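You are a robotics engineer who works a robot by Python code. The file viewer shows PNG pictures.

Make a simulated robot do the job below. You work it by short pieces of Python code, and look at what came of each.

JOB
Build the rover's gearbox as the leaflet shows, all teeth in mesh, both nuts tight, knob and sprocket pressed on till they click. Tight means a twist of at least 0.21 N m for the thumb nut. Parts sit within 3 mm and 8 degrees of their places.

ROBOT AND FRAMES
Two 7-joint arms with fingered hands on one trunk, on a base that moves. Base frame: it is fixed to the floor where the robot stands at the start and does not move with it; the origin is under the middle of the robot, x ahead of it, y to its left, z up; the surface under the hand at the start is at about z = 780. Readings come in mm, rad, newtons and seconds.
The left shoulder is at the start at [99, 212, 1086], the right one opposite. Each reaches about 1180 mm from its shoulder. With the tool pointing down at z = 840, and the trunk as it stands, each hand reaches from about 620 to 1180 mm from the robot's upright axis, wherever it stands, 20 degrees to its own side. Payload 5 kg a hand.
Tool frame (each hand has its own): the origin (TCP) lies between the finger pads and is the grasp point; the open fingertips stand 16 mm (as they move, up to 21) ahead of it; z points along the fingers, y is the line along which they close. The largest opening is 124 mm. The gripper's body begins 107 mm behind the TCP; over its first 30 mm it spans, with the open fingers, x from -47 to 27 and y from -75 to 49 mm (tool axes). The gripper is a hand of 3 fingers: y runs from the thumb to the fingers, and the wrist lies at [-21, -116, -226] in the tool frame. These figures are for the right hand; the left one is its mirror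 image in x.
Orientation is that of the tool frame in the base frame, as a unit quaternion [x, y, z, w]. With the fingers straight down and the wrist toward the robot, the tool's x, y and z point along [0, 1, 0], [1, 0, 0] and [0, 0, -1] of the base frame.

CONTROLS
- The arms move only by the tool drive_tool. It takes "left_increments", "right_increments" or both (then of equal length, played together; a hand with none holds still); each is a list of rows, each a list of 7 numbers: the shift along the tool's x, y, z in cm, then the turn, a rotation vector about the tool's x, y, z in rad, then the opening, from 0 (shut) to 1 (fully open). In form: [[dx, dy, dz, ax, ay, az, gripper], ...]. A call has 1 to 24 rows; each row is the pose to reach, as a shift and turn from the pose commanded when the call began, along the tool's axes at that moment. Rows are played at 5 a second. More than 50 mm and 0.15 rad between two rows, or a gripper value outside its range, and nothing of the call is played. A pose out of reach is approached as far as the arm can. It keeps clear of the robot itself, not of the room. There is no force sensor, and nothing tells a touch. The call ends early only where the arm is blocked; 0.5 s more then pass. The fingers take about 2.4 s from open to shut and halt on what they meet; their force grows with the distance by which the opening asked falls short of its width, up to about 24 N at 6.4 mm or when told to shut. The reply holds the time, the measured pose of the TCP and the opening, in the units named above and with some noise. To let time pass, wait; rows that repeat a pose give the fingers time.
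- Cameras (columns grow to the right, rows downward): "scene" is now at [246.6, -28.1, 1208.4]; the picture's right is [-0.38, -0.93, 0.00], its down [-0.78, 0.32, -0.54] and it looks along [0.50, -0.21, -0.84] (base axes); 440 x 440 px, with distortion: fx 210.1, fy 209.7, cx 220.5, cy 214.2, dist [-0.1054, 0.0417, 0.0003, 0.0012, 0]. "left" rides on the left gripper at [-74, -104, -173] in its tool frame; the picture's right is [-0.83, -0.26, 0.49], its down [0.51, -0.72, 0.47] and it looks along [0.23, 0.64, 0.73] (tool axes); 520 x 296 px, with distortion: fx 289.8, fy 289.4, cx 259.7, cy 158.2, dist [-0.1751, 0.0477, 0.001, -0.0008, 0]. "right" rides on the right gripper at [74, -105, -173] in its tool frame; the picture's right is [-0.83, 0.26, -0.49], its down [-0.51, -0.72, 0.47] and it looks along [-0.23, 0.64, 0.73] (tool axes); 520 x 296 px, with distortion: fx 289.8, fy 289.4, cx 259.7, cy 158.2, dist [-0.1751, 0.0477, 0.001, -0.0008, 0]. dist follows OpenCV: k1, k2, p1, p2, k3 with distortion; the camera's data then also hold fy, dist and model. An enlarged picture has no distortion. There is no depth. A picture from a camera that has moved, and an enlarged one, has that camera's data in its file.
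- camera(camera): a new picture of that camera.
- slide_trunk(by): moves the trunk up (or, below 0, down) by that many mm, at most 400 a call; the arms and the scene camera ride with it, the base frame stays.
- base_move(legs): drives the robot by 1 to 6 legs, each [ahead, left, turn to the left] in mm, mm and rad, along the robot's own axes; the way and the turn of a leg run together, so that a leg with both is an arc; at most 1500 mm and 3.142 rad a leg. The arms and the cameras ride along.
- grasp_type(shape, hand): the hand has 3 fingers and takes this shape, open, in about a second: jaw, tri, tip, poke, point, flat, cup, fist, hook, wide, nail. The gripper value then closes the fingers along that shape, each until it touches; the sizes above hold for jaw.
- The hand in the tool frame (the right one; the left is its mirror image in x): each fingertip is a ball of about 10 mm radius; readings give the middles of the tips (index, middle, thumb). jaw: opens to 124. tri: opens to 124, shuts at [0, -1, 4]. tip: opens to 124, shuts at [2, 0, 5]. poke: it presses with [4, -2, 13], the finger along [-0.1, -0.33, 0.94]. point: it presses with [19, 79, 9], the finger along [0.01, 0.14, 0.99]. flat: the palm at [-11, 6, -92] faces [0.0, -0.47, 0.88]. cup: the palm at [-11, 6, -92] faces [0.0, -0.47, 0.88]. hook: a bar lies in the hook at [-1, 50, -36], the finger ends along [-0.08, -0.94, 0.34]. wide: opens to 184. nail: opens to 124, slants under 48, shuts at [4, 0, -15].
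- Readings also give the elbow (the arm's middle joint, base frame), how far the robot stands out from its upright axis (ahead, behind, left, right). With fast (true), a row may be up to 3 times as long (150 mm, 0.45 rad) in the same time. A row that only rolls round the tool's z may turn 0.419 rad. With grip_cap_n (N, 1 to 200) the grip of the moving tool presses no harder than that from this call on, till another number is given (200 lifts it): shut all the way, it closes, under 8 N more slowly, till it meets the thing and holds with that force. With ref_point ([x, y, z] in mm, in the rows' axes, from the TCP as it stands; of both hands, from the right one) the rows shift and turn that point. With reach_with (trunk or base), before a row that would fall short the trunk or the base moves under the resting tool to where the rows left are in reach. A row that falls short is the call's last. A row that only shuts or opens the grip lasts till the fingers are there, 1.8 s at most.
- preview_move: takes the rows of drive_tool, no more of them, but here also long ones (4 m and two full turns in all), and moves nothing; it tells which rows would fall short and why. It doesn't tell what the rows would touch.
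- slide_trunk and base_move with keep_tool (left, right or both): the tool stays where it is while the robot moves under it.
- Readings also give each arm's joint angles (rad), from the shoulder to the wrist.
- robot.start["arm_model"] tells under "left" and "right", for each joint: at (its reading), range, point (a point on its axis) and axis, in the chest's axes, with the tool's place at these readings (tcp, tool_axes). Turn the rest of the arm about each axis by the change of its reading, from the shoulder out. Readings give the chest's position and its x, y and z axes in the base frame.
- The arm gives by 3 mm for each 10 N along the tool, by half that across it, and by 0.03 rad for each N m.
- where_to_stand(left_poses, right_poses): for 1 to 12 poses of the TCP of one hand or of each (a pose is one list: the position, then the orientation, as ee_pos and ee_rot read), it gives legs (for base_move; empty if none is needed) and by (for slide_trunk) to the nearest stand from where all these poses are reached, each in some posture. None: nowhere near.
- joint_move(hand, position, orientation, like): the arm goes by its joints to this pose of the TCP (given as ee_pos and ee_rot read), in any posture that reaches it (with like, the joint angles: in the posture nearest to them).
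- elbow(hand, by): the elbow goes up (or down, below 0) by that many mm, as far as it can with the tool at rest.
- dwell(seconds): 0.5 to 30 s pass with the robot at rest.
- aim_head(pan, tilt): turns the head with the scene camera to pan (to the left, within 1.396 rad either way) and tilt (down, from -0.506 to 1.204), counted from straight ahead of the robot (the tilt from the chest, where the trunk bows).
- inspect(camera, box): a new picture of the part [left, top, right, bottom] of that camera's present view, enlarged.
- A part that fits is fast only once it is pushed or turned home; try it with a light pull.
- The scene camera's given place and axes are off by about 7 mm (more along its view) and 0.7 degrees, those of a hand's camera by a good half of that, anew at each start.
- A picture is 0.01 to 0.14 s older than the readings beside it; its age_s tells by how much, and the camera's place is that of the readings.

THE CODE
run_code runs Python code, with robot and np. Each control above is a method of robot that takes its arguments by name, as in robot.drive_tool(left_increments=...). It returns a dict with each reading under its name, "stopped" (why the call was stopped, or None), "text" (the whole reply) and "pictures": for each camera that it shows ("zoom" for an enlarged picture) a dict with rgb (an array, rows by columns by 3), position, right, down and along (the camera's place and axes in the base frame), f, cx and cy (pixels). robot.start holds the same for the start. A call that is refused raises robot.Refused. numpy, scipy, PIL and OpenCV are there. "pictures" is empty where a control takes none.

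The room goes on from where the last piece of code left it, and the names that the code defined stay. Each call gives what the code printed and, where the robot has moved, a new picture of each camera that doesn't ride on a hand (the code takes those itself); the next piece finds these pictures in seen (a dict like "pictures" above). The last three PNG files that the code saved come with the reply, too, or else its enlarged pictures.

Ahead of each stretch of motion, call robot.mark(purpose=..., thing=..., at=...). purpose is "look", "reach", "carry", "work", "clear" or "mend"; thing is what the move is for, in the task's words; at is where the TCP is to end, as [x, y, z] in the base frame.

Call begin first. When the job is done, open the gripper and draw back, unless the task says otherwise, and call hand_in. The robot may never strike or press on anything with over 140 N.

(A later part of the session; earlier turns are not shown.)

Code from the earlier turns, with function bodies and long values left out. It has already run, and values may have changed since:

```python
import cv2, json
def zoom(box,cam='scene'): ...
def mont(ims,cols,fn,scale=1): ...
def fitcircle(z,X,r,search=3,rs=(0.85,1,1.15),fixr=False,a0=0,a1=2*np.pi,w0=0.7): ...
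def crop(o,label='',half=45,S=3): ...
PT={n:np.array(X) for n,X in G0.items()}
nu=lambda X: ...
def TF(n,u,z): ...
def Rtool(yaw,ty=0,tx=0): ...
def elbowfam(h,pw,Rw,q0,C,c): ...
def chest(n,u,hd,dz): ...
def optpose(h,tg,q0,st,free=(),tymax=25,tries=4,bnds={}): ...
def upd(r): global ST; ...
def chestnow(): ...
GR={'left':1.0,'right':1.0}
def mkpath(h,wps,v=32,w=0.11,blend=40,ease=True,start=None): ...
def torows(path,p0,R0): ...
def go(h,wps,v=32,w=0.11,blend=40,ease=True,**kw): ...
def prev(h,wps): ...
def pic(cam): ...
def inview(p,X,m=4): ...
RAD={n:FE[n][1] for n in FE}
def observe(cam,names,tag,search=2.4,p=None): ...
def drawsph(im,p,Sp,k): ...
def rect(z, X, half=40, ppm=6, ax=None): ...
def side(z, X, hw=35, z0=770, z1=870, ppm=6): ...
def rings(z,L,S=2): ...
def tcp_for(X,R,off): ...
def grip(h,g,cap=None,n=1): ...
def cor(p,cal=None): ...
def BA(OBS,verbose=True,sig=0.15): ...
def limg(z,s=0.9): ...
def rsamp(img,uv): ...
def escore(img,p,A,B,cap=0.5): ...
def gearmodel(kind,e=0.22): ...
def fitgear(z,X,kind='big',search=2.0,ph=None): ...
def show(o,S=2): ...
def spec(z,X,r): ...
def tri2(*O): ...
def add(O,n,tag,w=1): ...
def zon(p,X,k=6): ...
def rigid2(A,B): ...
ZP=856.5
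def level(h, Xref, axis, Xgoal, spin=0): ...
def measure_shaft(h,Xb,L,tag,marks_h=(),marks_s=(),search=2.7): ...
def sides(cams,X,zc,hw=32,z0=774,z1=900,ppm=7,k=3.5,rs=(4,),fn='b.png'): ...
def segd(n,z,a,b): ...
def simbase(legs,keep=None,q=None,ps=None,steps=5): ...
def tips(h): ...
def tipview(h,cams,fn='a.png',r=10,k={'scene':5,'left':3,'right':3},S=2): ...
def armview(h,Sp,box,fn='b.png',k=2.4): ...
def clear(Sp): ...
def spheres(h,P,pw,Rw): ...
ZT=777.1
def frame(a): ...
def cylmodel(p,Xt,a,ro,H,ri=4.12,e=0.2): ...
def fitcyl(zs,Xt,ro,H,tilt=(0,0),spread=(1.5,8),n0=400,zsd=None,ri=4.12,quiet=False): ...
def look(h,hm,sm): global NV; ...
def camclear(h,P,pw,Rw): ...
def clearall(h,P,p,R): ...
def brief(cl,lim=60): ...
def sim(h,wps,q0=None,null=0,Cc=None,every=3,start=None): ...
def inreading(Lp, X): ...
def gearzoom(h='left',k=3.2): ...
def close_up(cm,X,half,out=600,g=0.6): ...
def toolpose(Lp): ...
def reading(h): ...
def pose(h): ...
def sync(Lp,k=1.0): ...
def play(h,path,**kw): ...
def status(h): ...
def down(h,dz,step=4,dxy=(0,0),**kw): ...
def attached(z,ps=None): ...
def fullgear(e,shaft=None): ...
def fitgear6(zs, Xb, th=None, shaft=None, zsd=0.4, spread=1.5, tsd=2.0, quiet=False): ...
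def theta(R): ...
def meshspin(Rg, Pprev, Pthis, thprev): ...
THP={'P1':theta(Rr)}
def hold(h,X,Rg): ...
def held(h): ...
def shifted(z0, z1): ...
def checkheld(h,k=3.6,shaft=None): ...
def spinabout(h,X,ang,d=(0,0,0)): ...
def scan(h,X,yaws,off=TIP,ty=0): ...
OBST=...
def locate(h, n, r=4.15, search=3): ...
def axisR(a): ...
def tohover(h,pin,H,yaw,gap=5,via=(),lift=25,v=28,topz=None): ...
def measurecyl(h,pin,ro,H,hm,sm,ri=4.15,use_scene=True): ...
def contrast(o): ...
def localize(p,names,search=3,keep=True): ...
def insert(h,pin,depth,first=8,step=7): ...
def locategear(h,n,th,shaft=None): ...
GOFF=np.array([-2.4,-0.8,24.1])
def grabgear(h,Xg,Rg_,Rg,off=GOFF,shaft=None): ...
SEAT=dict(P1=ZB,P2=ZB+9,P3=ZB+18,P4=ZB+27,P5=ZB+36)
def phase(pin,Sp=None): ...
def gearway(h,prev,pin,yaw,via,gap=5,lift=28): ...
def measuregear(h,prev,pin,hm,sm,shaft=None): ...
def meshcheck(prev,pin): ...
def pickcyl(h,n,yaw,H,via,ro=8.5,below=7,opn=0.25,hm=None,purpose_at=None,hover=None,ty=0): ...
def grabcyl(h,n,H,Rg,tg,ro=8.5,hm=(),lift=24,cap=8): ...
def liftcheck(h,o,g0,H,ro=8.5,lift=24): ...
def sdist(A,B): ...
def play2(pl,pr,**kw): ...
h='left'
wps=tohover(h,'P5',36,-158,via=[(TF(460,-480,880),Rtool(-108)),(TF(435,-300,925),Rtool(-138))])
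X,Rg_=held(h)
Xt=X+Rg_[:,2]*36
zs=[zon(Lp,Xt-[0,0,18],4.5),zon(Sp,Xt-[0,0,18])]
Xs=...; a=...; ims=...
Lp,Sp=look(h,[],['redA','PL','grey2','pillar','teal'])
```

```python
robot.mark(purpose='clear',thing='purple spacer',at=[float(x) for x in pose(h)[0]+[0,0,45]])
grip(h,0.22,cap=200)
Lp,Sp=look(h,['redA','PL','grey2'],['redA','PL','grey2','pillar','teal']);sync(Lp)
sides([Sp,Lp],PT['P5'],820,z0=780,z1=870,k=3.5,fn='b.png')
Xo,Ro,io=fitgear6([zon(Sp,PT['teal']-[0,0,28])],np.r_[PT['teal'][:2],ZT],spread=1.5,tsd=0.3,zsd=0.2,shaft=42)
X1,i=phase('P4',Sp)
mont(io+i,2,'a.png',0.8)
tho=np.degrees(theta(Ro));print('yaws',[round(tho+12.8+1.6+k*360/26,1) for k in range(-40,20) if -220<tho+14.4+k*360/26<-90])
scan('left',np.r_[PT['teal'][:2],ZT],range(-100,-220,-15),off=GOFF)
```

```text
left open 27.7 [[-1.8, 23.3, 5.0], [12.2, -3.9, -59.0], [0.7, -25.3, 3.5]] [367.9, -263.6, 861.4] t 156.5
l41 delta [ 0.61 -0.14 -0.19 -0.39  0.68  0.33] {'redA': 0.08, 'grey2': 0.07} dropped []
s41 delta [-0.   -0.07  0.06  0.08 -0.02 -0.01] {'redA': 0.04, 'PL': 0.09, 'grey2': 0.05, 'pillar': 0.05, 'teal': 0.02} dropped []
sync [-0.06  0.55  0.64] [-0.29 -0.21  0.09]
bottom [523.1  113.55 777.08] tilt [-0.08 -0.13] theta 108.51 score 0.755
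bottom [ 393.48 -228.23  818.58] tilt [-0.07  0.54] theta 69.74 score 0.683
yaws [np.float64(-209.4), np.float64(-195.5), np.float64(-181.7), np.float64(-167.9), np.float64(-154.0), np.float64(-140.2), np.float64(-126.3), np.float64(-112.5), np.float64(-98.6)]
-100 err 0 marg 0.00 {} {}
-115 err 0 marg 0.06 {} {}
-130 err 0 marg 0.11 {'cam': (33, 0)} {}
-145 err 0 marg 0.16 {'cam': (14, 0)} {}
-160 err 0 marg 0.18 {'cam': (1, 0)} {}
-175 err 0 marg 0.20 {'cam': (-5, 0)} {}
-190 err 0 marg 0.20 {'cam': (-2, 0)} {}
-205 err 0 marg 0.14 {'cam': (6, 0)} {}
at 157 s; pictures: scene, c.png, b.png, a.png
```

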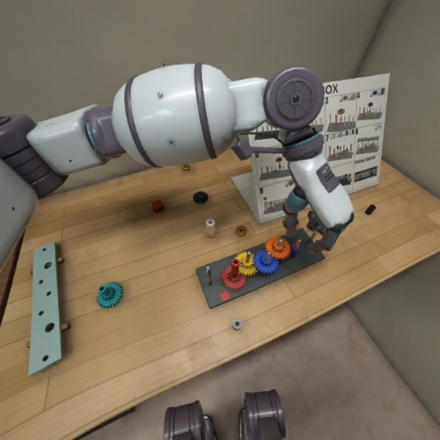

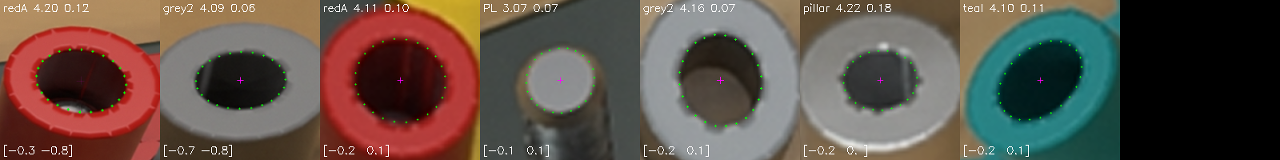

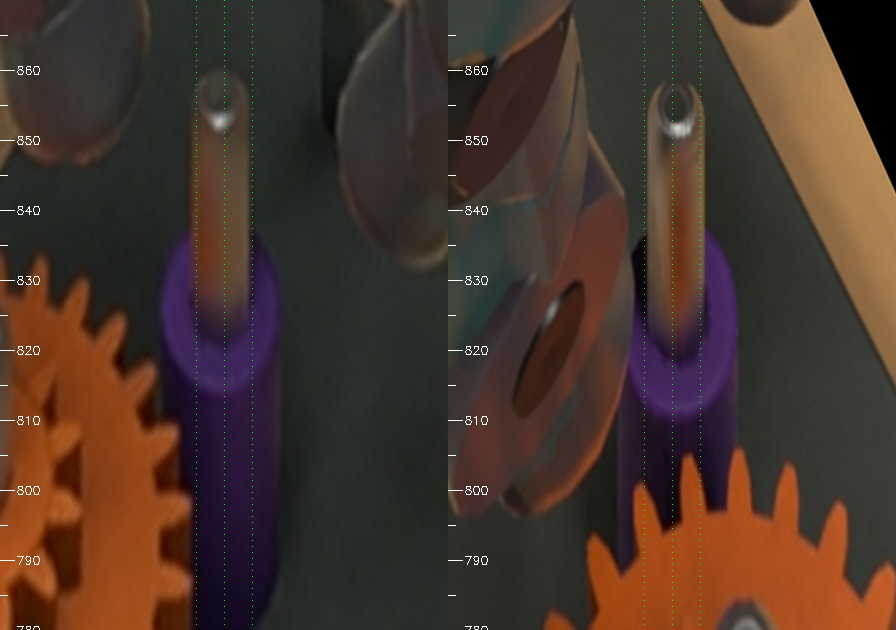

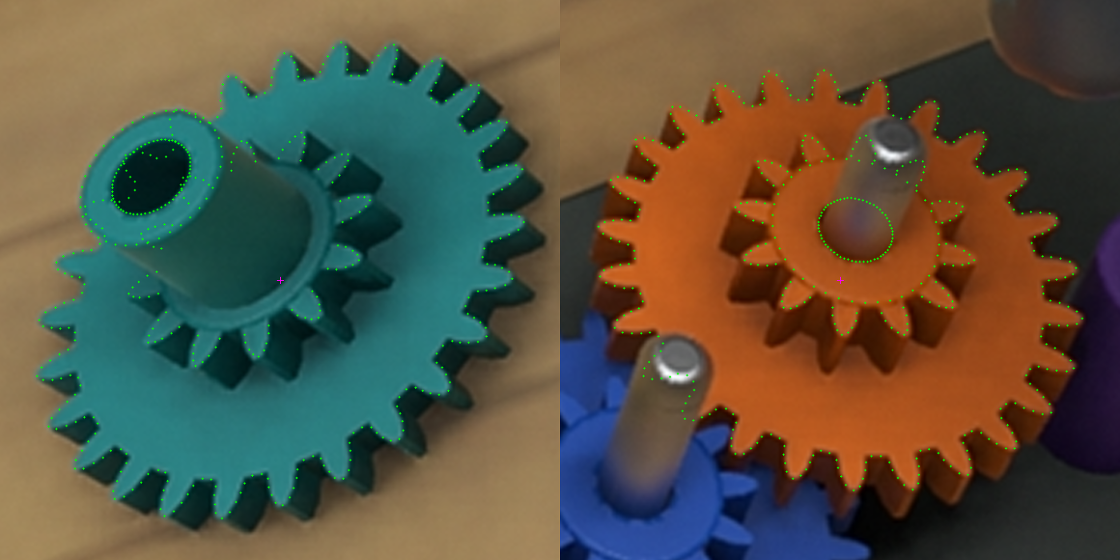

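```python
Rg=Rtool(-140.2);tg=tcp_for(Xo,Rg,GOFF);tg[2]=ZT+24.1;PT['teal'][:2]=Xo[:2]
p,R=pose(h)
wl=[(p+[0,0,55],R,0.22),(TF(455,60,920),Rtool(-147),0.29),(tg+[0,0,85],Rg),(tg+[0,0,24],Rg)]
q=sim(h,wl+[(tg,)])
robot.mark(purpose='reach',thing='teal gear',at=[float(x) for x in tg])
go(h,wl,v=32,w=0.11)
Lp,Sp=look(h,['hG','hF','hE','hD'],[]);sync(Lp)
mont([Lp['rgb']],1,'b.png',2)
Xg,Rg_=locategear(h,'teal',theta(Ro),shaft=42)
```

```text
0 [ 418. -176.  873.] err 0 marg 0.58 [ 2.09  0.23 -1.41  1.93  1.98 -1.3  -0.85] E [ 654.  268. 1031.] {'cam': (31, 0)}
3 [ 427. -119.  916.] err 0 marg 0.47 [ 2.12  0.36 -1.35  2.04  2.04 -1.32 -0.8 ] E [ 657.  327. 1052.] {'cam': (32, 0)}
6 [441. -29. 918.] err 0 marg 0.32 [ 2.1   0.57 -1.31  2.19  2.07 -1.32 -0.78] E [ 642.  431. 1049.] {'cam': (32, 0)}
9 [455.  61. 919.] err 0 marg 0.21 [ 2.08  0.81 -1.27  2.31  2.12 -1.34 -0.83] E [ 600.  537. 1047.] {'cam': (27, 0)}
12 [472. 149. 902.] err 0 marg 0.15 [ 2.02  1.06 -1.24  2.37  2.15 -1.37 -0.96] E [ 531.  634. 1045.] {'cam': (17, 0)}
15 [486. 224. 867.] err 0 marg 0.14 [ 1.94  1.27 -1.25  2.38  2.15 -1.38 -1.13] E [ 454.  702. 1047.] {'cam': (10, 0)}
18 [486. 224. 801.] err 0 marg 0.14 [ 1.84  1.27 -1.32  2.37  2.02 -1.31 -1.19] E [ 449.  703. 1029.] {'cam': (18, 0)}
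min {'leaf': 100, 'leaf2': 76, 'wall': 141, 'side': 472, 'low': 116, 'cam': 10} margin 0.14 err 0.0
left cmd [523.5 111.1 825.2] read-cmd [ 0.  -0.7  2.7] nu [485.9 224.3] yaw -140.2 tilt [0. 0.] open 34.1 q [ 1.85   1.265 -1.265  2.372  2.059 -1.347 -1.159] E [ 452.  701. 1035.] {'cam': (15, 0)} t 160.5
l42 delta [ 0.83  0.18 -0.03 -0.61  0.44 -0.26] {'hG': 0.08, 'hE': 0.1} dropped ['hF']
sync [ 1.   -0.9   0.95] [ 0.42 -0.06  0.14]
bottom [523.13 114.37 777.06] tilt [0.09 0.22] theta 108.48 score 0.586
d [ 0.03  0.82 -0.04]
at 161 s; pictures: scene, c.png, b.png, a.png
```

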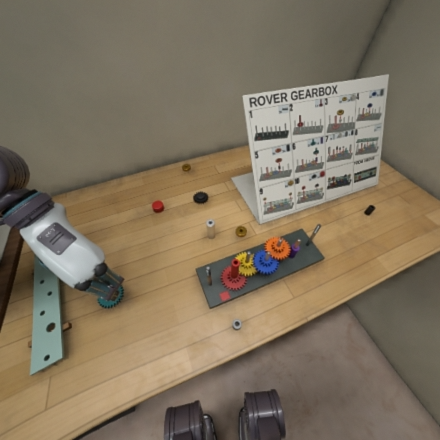

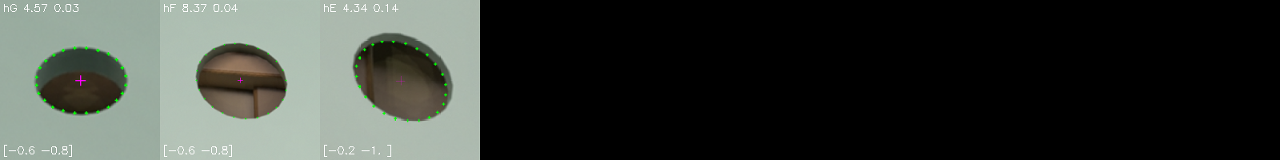

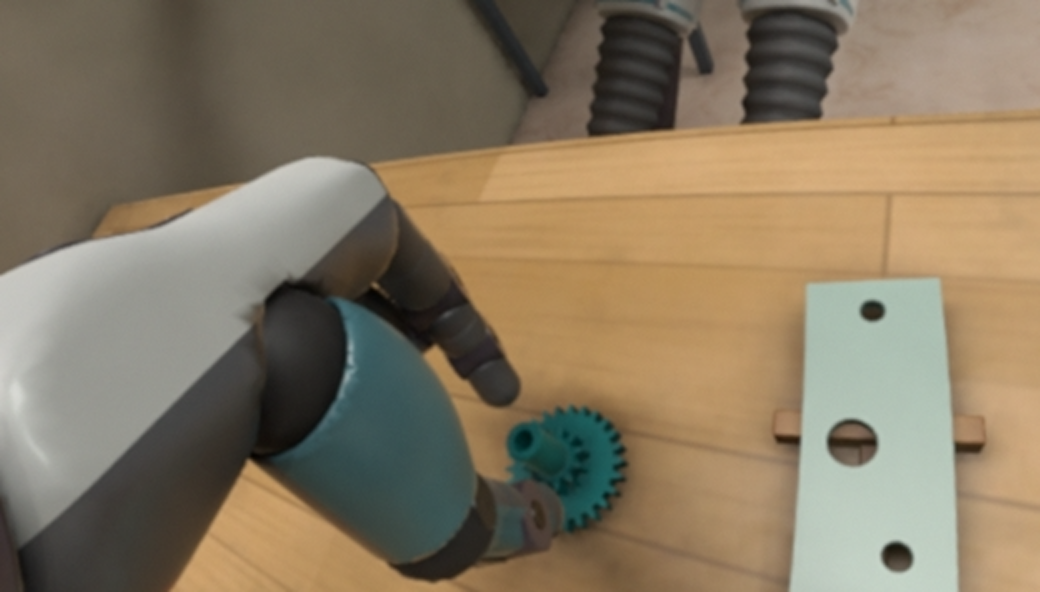

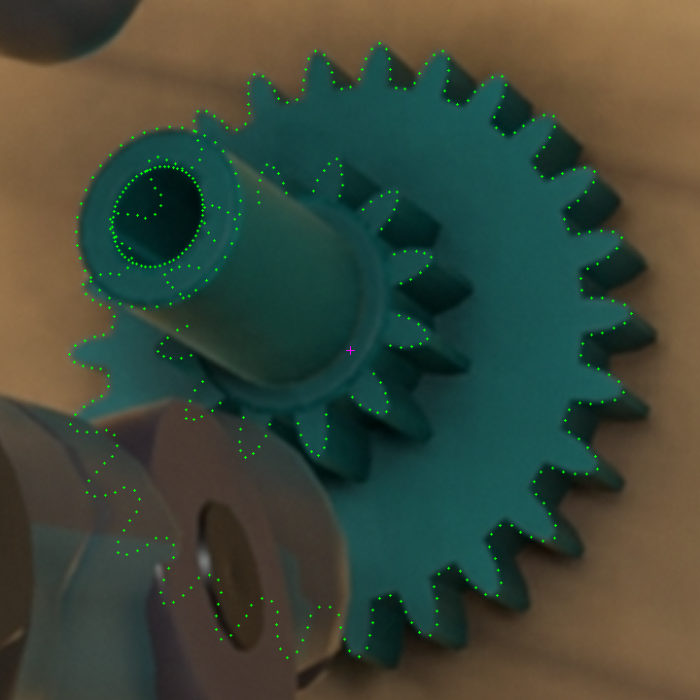

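```python
Lp,Sp=look(h,['hG','teal'],[]);sync(Lp)
Xg,Rg_=locategear(h,'teal',theta(Ro),shaft=42)
yw=np.degrees(theta(Rg_))+14.4-19*360/26;print(yw);Rg=Rtool(yw)
grabgear(h,Xg,Rg_,Rg,shaft=42)
```

```text
l43 delta [ 0.15  0.2  -0.74 -0.16  0.57  0.59] {'hG': 0.08, 'teal': 0.05} dropped []
sync [ 0.25 -0.26  0.92] [-0.04 -0.01 -0.1 ]
bottom [523.14 113.73 777.14] tilt [0.1  0.02] theta 108.36 score 0.593
d [0.04 0.17 0.04]
-140.31606808200175
left cmd [523.5 111.2 801.2] read-cmd [-1.5  1.3  0.5] nu [485.9 224.4] yaw -140.3 tilt [0. 0.] open 34.2 q [ 1.848  1.274 -1.326  2.368  2.03  -1.311 -1.203] E [ 450.  703. 1030.] {'cam': (19, 0)} t 162.0
left open 29.5 [[-1.3, 25.0, 4.5], [11.3, -3.9, -62.3], [0.7, -25.1, 4.6]] [521.9, 112.6, 801.7] t 163.2
read-cmd [-1.6  1.4  0.5]
cmd [523.5 111.2 808.2] read-cmd [-1.2  1.9  0.7] open 28.9
bottom [523.48 113.7  783.95] tilt [-0.01  0.08] theta 108.25 score 0.522
slip [ 0.34 -0.02 -0.18]
at 164 s; pictures: scene, c.png, a.png, b.png
```

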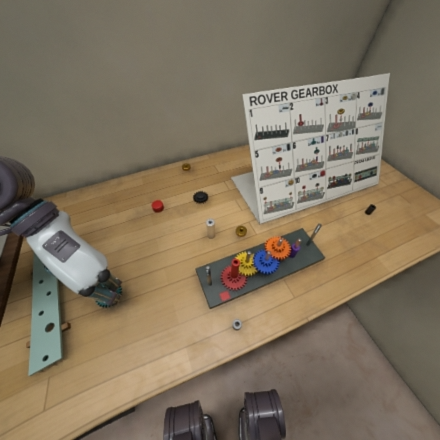

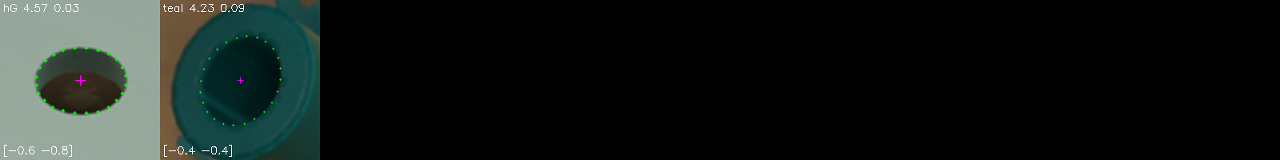

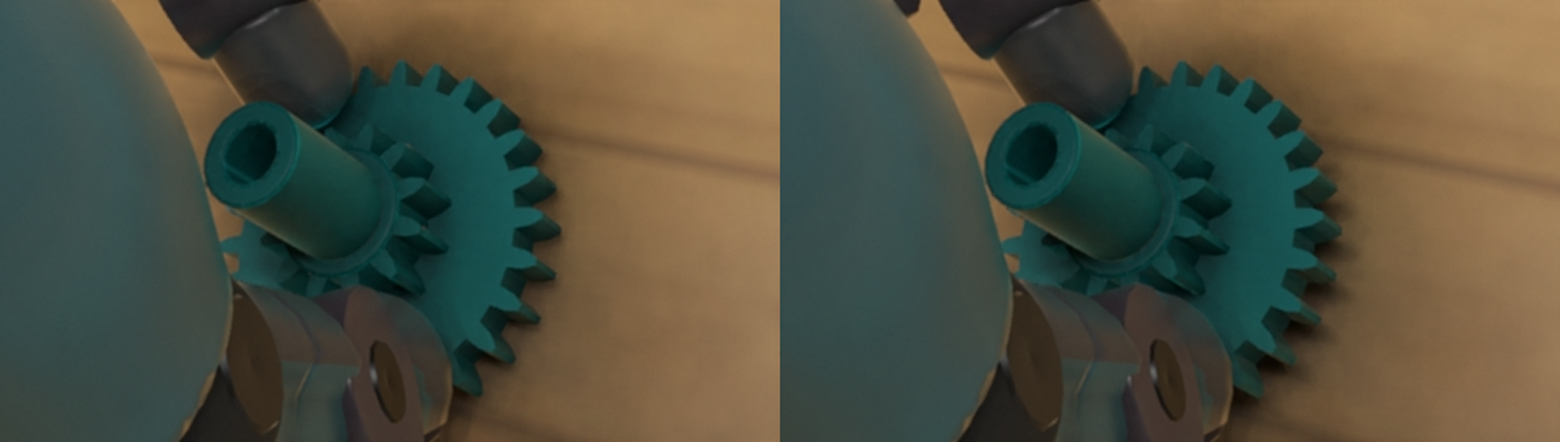

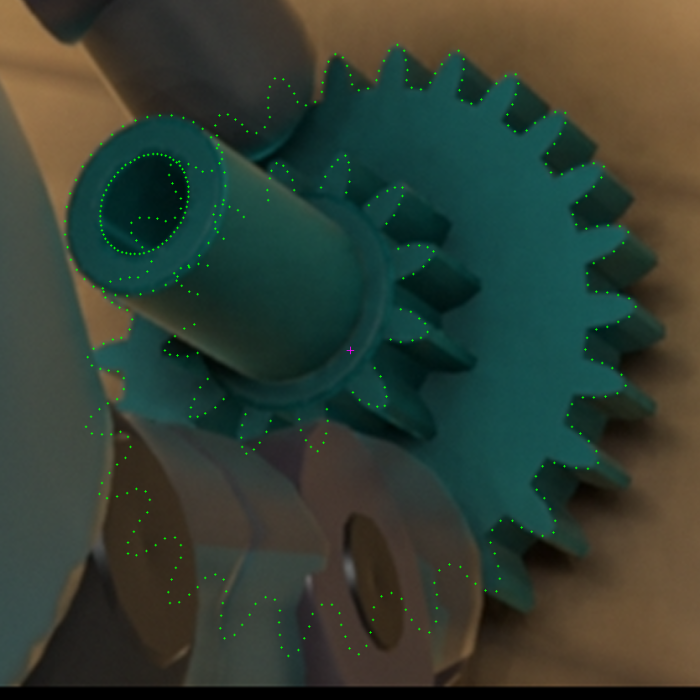

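```python
OBST.pop('teal',None);p,R=pose(h)
wg=gearway(h,'P4','P5',-166,[(p+[0,0,55],0.05),(TF(465,120,920),0.3)],lift=32)
q=sim(h,wg);scan(h,np.r_[PT['P5'][:2],SEAT['P5']],[-160,-166,-172],off=GOFF)
robot.mark(purpose='carry',thing='teal gear',at=[float(x) for x in tcp_for(np.r_[PT['P5'][:2],SEAT['P5']],wg[-2][1],GOFF)])
go(h,wg,v=28,w=0.1)
Lp,Sp=measuregear(h,'P4','P5',['redA','PL','grey2'],['redA','PL','grey2','pillar','hG'],shaft=42)
```

```text
yaw -165.4
0 [486. 224. 821.] err 0 marg 0.14 [ 1.87  1.27 -1.3   2.38  2.06 -1.33 -1.18] E [ 452.  703. 1035.] {'cam': (15, 0)}
3 [477. 180. 887.] err 0 marg 0.14 [ 1.99  1.14 -1.24  2.37  2.16 -1.4  -1.05] E [ 504.  661. 1043.] {'cam': (11, 0)}
6 [462. 100. 920.] err 0 marg 0.19 [ 2.06  0.9  -1.24  2.33  2.17 -1.39 -0.92] E [ 579.  573. 1047.] {'cam': (17, 0)}
9 [448.  12. 919.] err 0 marg 0.28 [ 2.09  0.66 -1.29  2.23  2.12 -1.37 -0.87] E [ 631.  469. 1045.] {'cam': (22, 0)}
12 [434. -76. 918.] err 0 marg 0.42 [ 2.11  0.43 -1.33  2.09  2.09 -1.37 -0.88] E [ 655.  364. 1047.] {'cam': (21, 0)}
15 [ 421. -163.  916.] err 0 marg 0.60 [ 2.12  0.22 -1.36  1.91  2.08 -1.39 -0.94] E [ 656.  263. 1050.] {'cam': (17, 0)}
17 [ 419. -174.  886.] err 0 marg 0.60 [ 2.09  0.2  -1.39  1.9   2.04 -1.38 -0.96] E [ 653.  254. 1034.] {'cam': (17, 0)}
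min {'leaf': 92, 'leaf2': 74, 'wall': 140, 'side': 477, 'low': 130, 'cam': 10} margin 0.14 err 0.0
-160 err 0 marg 0.59 {'cam': (25, 0)} {'P4': 20}
-166 err 0 marg 0.60 {'cam': (15, 0)} {'P4': 23}
-172 err 0 marg 0.56 {'cam': (5, 0)} {}
left cmd [ 369.9 -262.6  885.7] read-cmd [-2.8  1.2  2.9] nu [ 418.8 -174.1] yaw -165.4 tilt [-0.08 -0.03] open 28.8 q [ 2.098  0.208 -1.395  1.902  2.049 -1.37  -0.967] E [ 654.  256. 1037.] {'cam': (19, 0)} t 168.4
l44 delta [-0.33  1.01  0.44 -1.82 -0.68  1.03] {'redA': 0.04, 'grey2': 0.07} dropped []
s44 delta [-0.06 -0.07  0.07  0.07 -0.04  0.04] {'redA': 0.02, 'PL': 0.04, 'grey2': 0.06, 'pillar': 0.06, 'hG': 0.04} dropped []
sync [-1.98  1.93  2.25] [-0.28  0.06 -0.26]
bottom [ 369.08 -258.58  863.89] tilt [-0.19  0.19] theta 82.76 score 0.529
moved in hand [ 0.18 -0.11  0.16] off pin [-1.81  1.69  7.39] phase err 0.44
at 168 s; pictures: scene, c.png, a.png
```

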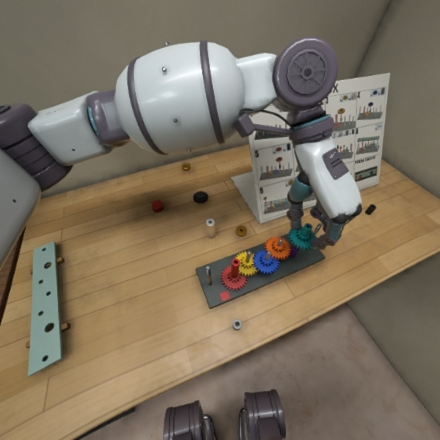

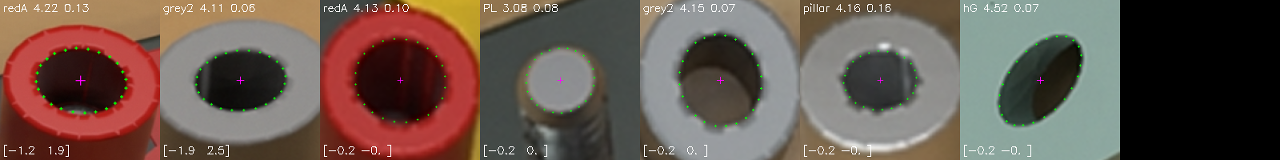

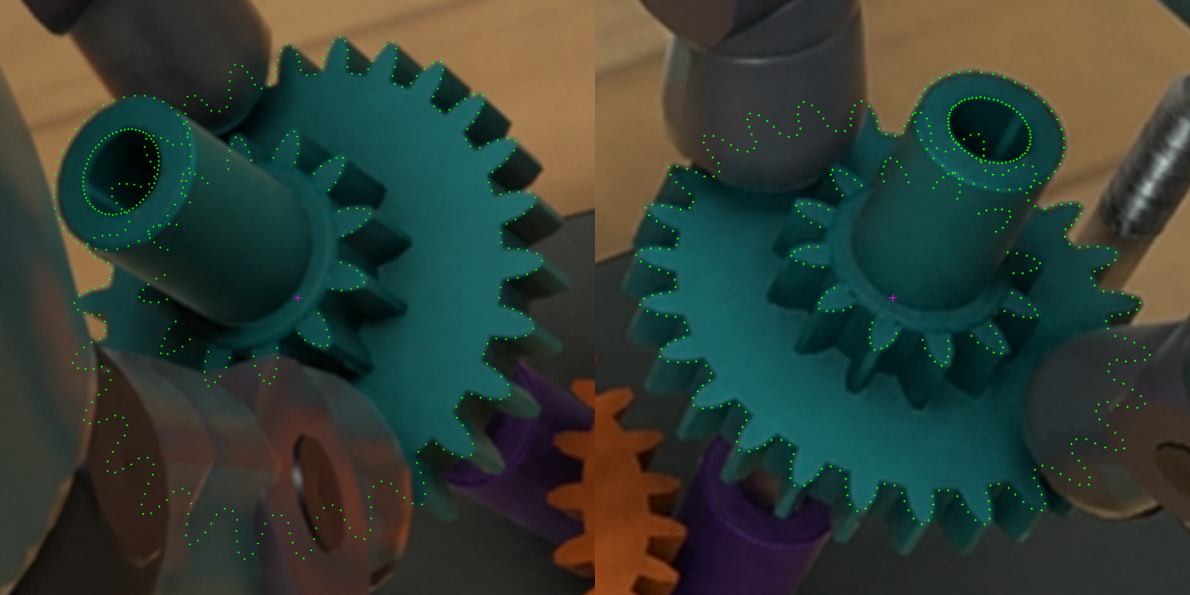

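```python
insert(h,'P5',ZP-(SEAT['P5']+11.5))
Lp,Sp=measuregear(h,'P4','P5',['redA','PL','grey2'],['redA','PL','grey2','pillar','hG'],shaft=42)
```

```text
read-cmd [-0.3 -1.  -0.5] open 28.6
l45 delta [-0.08 -0.12  0.52 -1.64 -0.43  0.78] {'redA': 0.16, 'grey2': 0.15} dropped []
s45 delta [ 0.   -0.03  0.06  0.04 -0.01  0.05] {'redA': 0.08, 'PL': 0.04, 'grey2': 0.12, 'pillar': 0.04, 'hG': 0.03} dropped []
sync [ 0.77 -1.67  0.07] [-0.04 -0.28  0.07]
bottom [ 370.89 -260.2   837.51] tilt [ 0.32 -0.12] theta 82.22 score 0.548
moved in hand [-0.89  1.76 -1.57] off pin [ -0.     0.07 -18.99] phase err 0.98
at 170 s; pictures: scene, c.png, a.png
```

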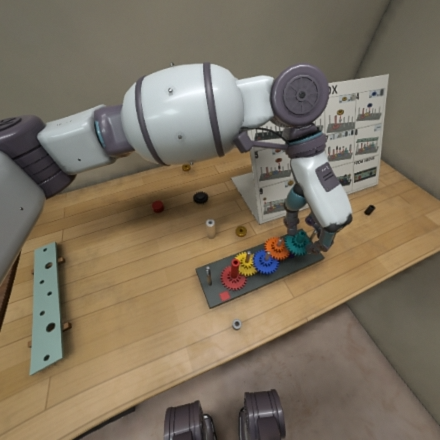

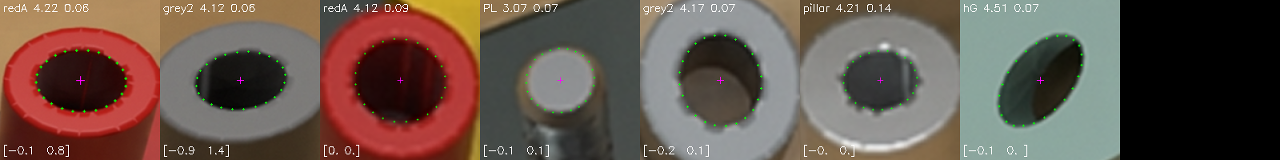

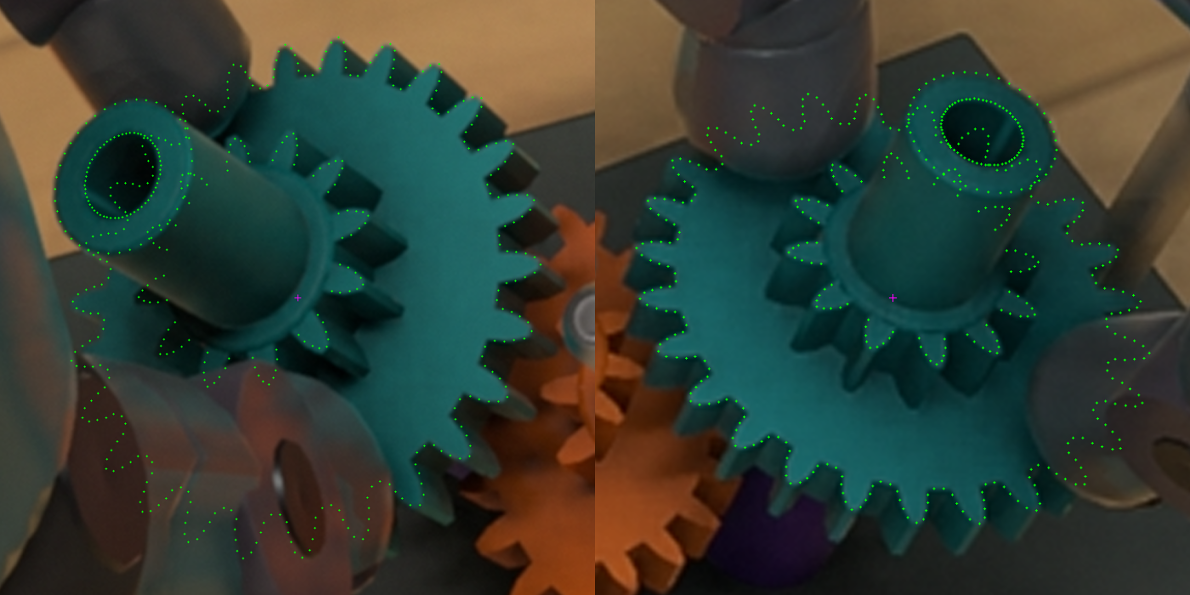

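```python
X,Rg_=held(h);p1,R1=spinabout(h,X,np.radians(0.95))
play(h,[(p1-[0,0,d],R1,GR[h]) for d in(0.5,2,4.5,7,9.3)])
robot.mark(purpose='clear',thing='teal gear',at=[float(x) for x in pose(h)[0]+[0,0,65]])
grip(h,0.3,cap=200)
Lp,Sp=look(h,['redA','PL','grey2'],['redA','PL','grey2','pillar','hG']);sync(Lp)
X=np.r_[PT['P5'][:2],SEAT['P5']]
X1,R1,i1=fitgear6([zon(Lp,X+[0,0,10],3.5),zon(Sp,X+[0,0,10],5.5)],X,th=np.radians(83),zsd=2,shaft=42);THP['P5']=theta(R1);meshcheck('P4','P5');mont(i1,2,'a.png',0.85)
# the leaflet's step 7 again
print(Sp['rgb'].shape)
mont([Sp['rgb']],1,'b.png',2)
```

```text
left open 38.1 [[-0.7, 28.6, 5.2], [12.9, -3.8, -56.8], [0.3, -29.8, 3.5]] [369.9, -262.5, 853.3] t 172.8
l46 delta [ 0.55  0.28 -0.08 -1.57  0.41  0.89] {'redA': 0.09, 'grey2': 0.11} dropped []
s46 delta [-0.01 -0.02  0.07  0.02 -0.02  0.02] {'redA': 0.03, 'PL': 0.04, 'grey2': 0.13, 'pillar': 0.07, 'hG': 0.03} dropped []
sync [-0.85  1.01  0.23] [ 0.12  0.42 -0.08]
bottom [ 370.87 -259.9   827.57] tilt [0.06 0.3 ] theta 83.09 score 0.573
P4 P5 mesh error deg 0.11
(440, 440, 3)
at 173 s; pictures: scene, c.png, a.png, b.png
```

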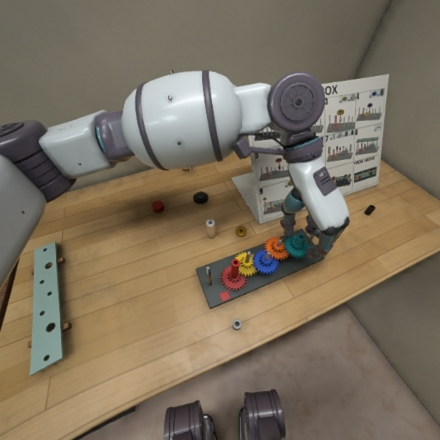

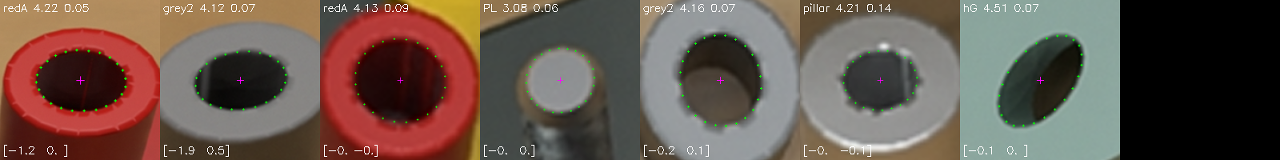

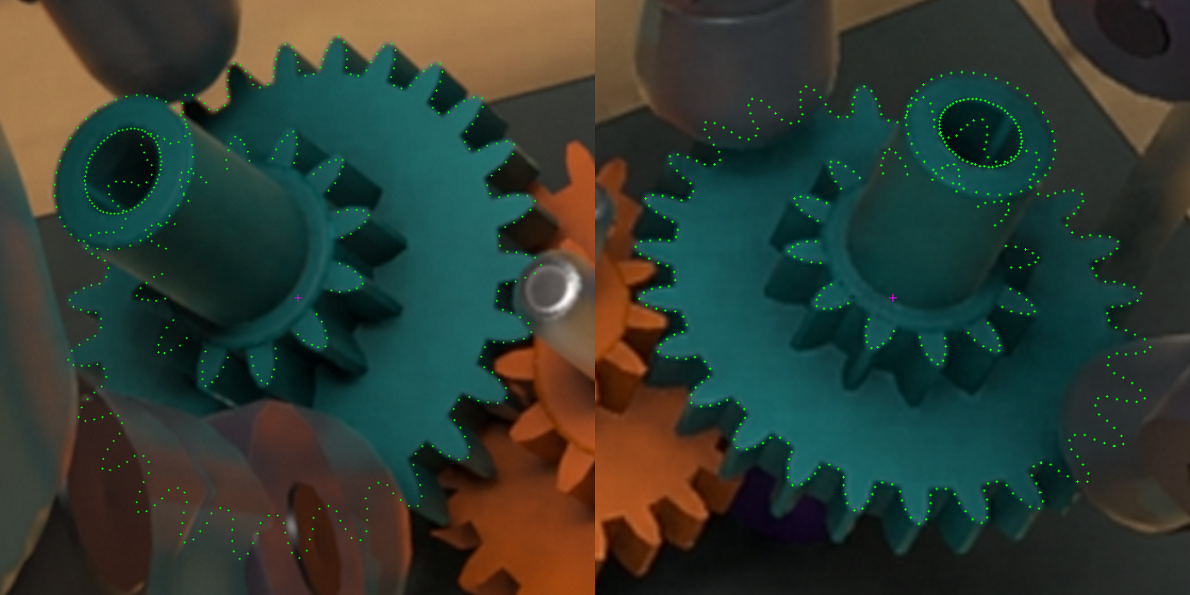

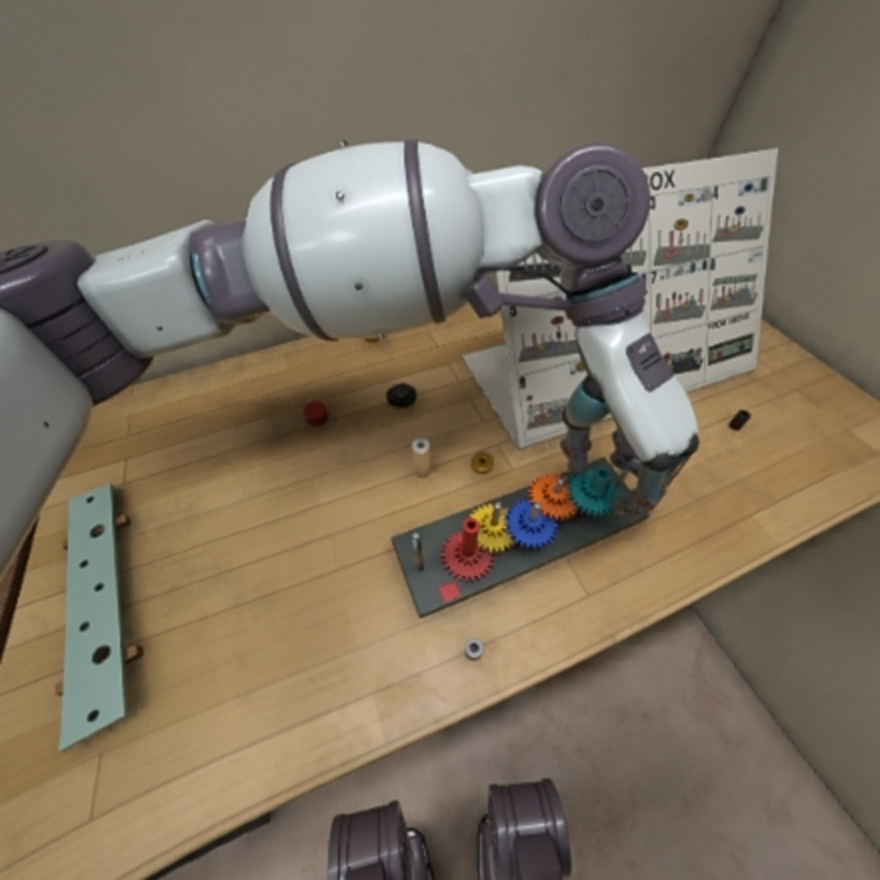

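```python
PT['tealA']=np.array([370.9,-260.1,869.5]);RAD['tealA']=4.12;OBST['P5']=(7.5,870)
p,R=pose(h)
Rg,tg,wps=pickcyl(h,'black2',-120,26.7,[(p+[0,0,62],R),(TF(435,-310,912),Rtool(-142),0.25)])
q=sim(h,wps+[(tg,)])
robot.mark(purpose='reach',thing='black spacer',at=[float(x) for x in tg])
go(h,wps,v=30,w=0.12)
o=locate(h,'black2');Lp=pic(h)
Sp=look(h,[],['redA','PL','PR','grey2','pillar','hG'])[1]
ot=fitcircle(zon(Sp,PT['tealA']),PT['tealA'],4.12,search=1.5,rs=(1,));print(ot['X'],ot['r'],ot['rms'])
z7=zoom([318,130,362,174]);
mont([Lp['rgb'],cv2.resize(crop(o),(296,296)),cv2.resize(crop(ot),(296,296))],3,'a.png',1.4)
```

```text
0 [ 419. -175.  868.] err 0 marg 0.61 [ 2.07  0.21 -1.42  1.9   2.02 -1.35 -0.97] E [ 651.  258. 1025.] {'cam': (19, 0)}
3 [ 425. -228.  914.] err 0 marg 0.54 [ 2.14  0.14 -1.39  1.8   2.02 -1.31 -0.83] E [ 649.  222. 1059.] {'cam': (30, 0)}
6 [ 436. -320.  908.] err 0 marg 0.42 [ 2.17  0.02 -1.43  1.65  1.91 -1.17 -0.63] E [ 635.  166. 1073.] {'cam': (50, 0)}
9 [ 445. -406.  873.] err 0 marg 0.29 [ 2.17 -0.11 -1.51  1.48  1.8  -1.04 -0.45] E [ 613.  108. 1071.] {'leaf': (44, 6), 'cam': (57, 0)}
12 [ 450. -453.  812.] err 0 marg 0.21 [ 2.12 -0.19 -1.58  1.36  1.71 -0.94 -0.36] E [ 594.   74. 1047.] {'leaf': (30, 6), 'cam': (57, 0)}
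13 [ 450. -453.  801.] err 0 marg 0.21 [ 2.11 -0.19 -1.59  1.36  1.7  -0.93 -0.36] E [ 594.   74. 1041.] {'leaf': (26, 6), 'cam': (57, 0)}
min {'leaf': 26, 'leaf2': 180, 'wall': 145, 'side': 176, 'low': 141, 'cam': 18} margin 0.21 err 0.0
left cmd [ 338.1 -541.5  826.1] read-cmd [-0.2  0.8  0.5] nu [ 449.7 -453.1] yaw -120.0 tilt [0. 0.] open 31.4 q [ 2.168 -0.19  -1.599  1.37   1.751 -0.925 -0.353] E [ 595.   74. 1066.] {'leaf': (38, 6), 'cam': (57, 0)} t 176.1
black2 seen [ 336.68 -538.88  803.8 ] d [-0.42  0.72] r 4.25 rms 0.09
s47 delta [-0.09 -0.02  0.05  0.05 -0.06 -0.01] {'redA': 0.03, 'PL': 0.04, 'PR': 0.05, 'grey2': 0.08, 'pillar': 0.09, 'hG': 0.03} dropped []
[ 370.83352251 -259.72663808  869.5       ] 4.061444377008377 0.12545748389316497
at 176 s; pictures: scene, c.png
```

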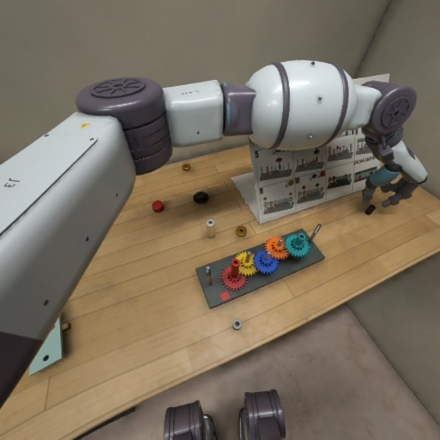

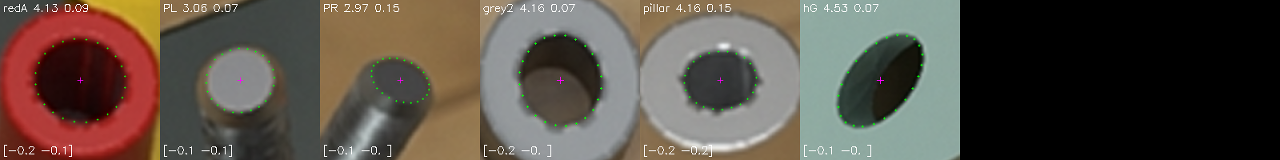

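```python
PT['tealA'][:2]=ot['X'][:2]
o,g0=grabcyl(h,'black2',26.7,Rg,tg)
robot.mark(purpose='carry',thing='black spacer',at=[float(x) for x in np.r_[PT['P2'][:2],858]])
liftcheck(h,o,g0,26.7);OBST.pop('black2',None)
wps=tohover(h,'P2',26.7,-164,via=[(TF(440,-405,885),Rtool(-126)),(TF(436,-290,920),Rtool(-140)),(TF(434,-130,920),Rtool(-158))],lift=28)
sim(h,wps);scan(h,np.r_[PT['P2'][:2],853],[-155,-164,-175])
```

```text
black2 seen [ 336.68 -538.87  803.8 ] d [-0.42  0.73] r 4.25 rms 0.09
left cmd [ 337.7 -540.7  801.1] read-cmd [ 1.4  0.  -1.5] nu [ 449.1 -452.5] yaw -120.0 tilt [0. 0.] open 31.4 q [ 2.14  -0.19  -1.628  1.368  1.733 -0.895 -0.36 ] E [ 594.   76. 1050.] {'leaf': (27, 6), 'cam': (55, 0)} t 177.6
left open 12.2 [[-2.6, 14.6, 4.7], [13.3, -4.6, -62.1], [-0.2, -16.5, 2.7]] [339.3, -540.6, 799.6] t 179.1
cmd [ 337.7 -540.7  825.1] read-cmd [ 1.1  0.8 -1.2] open 11.5
top [ 335.5  -541.1   827.78] bottom [ 336.47 -540.41  801.11] tilt [-2.1 -1.5] score 0.619
0 [ 447. -444.  836.] err 0 marg 0.22 [ 2.17 -0.18 -1.58  1.39  1.76 -0.95 -0.37] E [ 598.   81. 1068.] {'leaf': (40, 6), 'cam': (57, 0)}
3 [ 439. -378.  893.] err 0 marg 0.34 [ 2.22 -0.06 -1.51  1.55  1.85 -1.04 -0.46] E [ 622.  131. 1090.] {'leaf': (55, 6), 'cam': (57, 0)}
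6 [ 436. -291.  918.] err 0 marg 0.48 [ 2.21  0.08 -1.45  1.72  1.95 -1.15 -0.6 ] E [ 643.  195. 1089.] {'cam': (51, 0)}
9 [ 435. -200.  920.] err 0 marg 0.62 [ 2.18  0.22 -1.41  1.88  2.02 -1.24 -0.75] E [ 655.  263. 1075.] {'cam': (41, 0)}
12 [ 435. -109.  918.] err 0 marg 0.50 [ 2.14  0.37 -1.37  2.02  2.11 -1.34 -0.91] E [ 656.  334. 1059.] {'cam': (22, 0)}
15 [436. -65. 885.] err 0 marg 0.44 [ 2.07  0.46 -1.38  2.08  2.12 -1.37 -1.01] E [ 650.  375. 1031.] {'cam': (15, 0)}
min {'leaf': 40, 'leaf2': 90, 'wall': 141, 'side': 185, 'low': 148, 'cam': 14} margin 0.22 err 0.0
-155 err 0 marg 0.38 {'cam': (36, 0)} {'P3': 20}
-164 err 0 marg 0.42 {'cam': (21, 0)} {'P3': 24}
-175 err 0 marg 0.46 {'cam': (6, 0)} {}
at 180 s; pictures: scene, a.png
```

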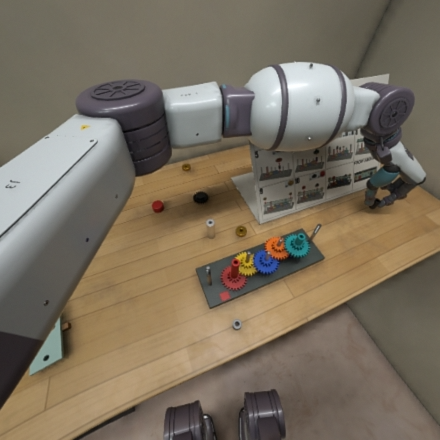

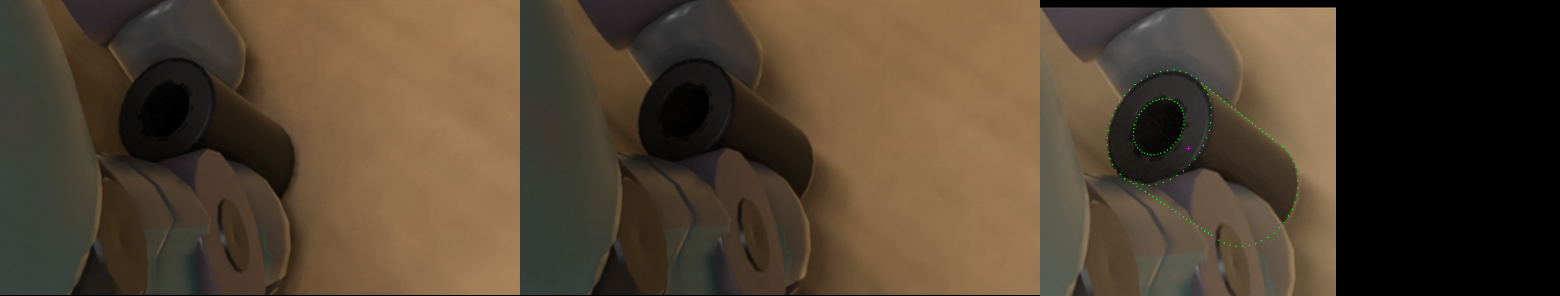

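```python
go(h,wps,v=30,w=0.12)
Lp,Sp=measurecyl(h,'P2',8.5,26.7,['redA','PL','grey2','tealA'],['redA','PL','PR','grey2','pillar','hG'])
```

```text
left cmd [ 410.6 -159.6  885.4] read-cmd [-1.4  0.5 -0.4] nu [435.7 -64.7] yaw -164.0 tilt [-0.51  2.5 ] open 11.4 q [ 2.079  0.457 -1.388  2.08   2.115 -1.367 -1.009] E [ 650.  376. 1033.] {'cam': (14, 0)} t 184.0
l48 delta [ 0.93 -0.17 -0.13  0.04  0.71  0.83] {'redA': 0.28, 'PL': 0.2, 'grey2': 0.06} dropped ['tealA']
s48 delta [ 0.01 -0.03  0.09  0.02  0.02  0.01] {'redA': 0.06, 'PL': 0.06, 'PR': 0.02, 'grey2': 0.1, 'pillar': 0.11, 'hG': 0.02} dropped []
sync [-0.05 -0.19 -1.03] [ 0.16 -0.21  0.02]
top [ 410.47 -157.61  889.44] bottom [ 410.53 -157.58  862.74] tilt [-0.1 -0.1] score 0.595
off pin [1.64 0.8  6.24]
at 184 s; pictures: scene, c.png, a.png
```

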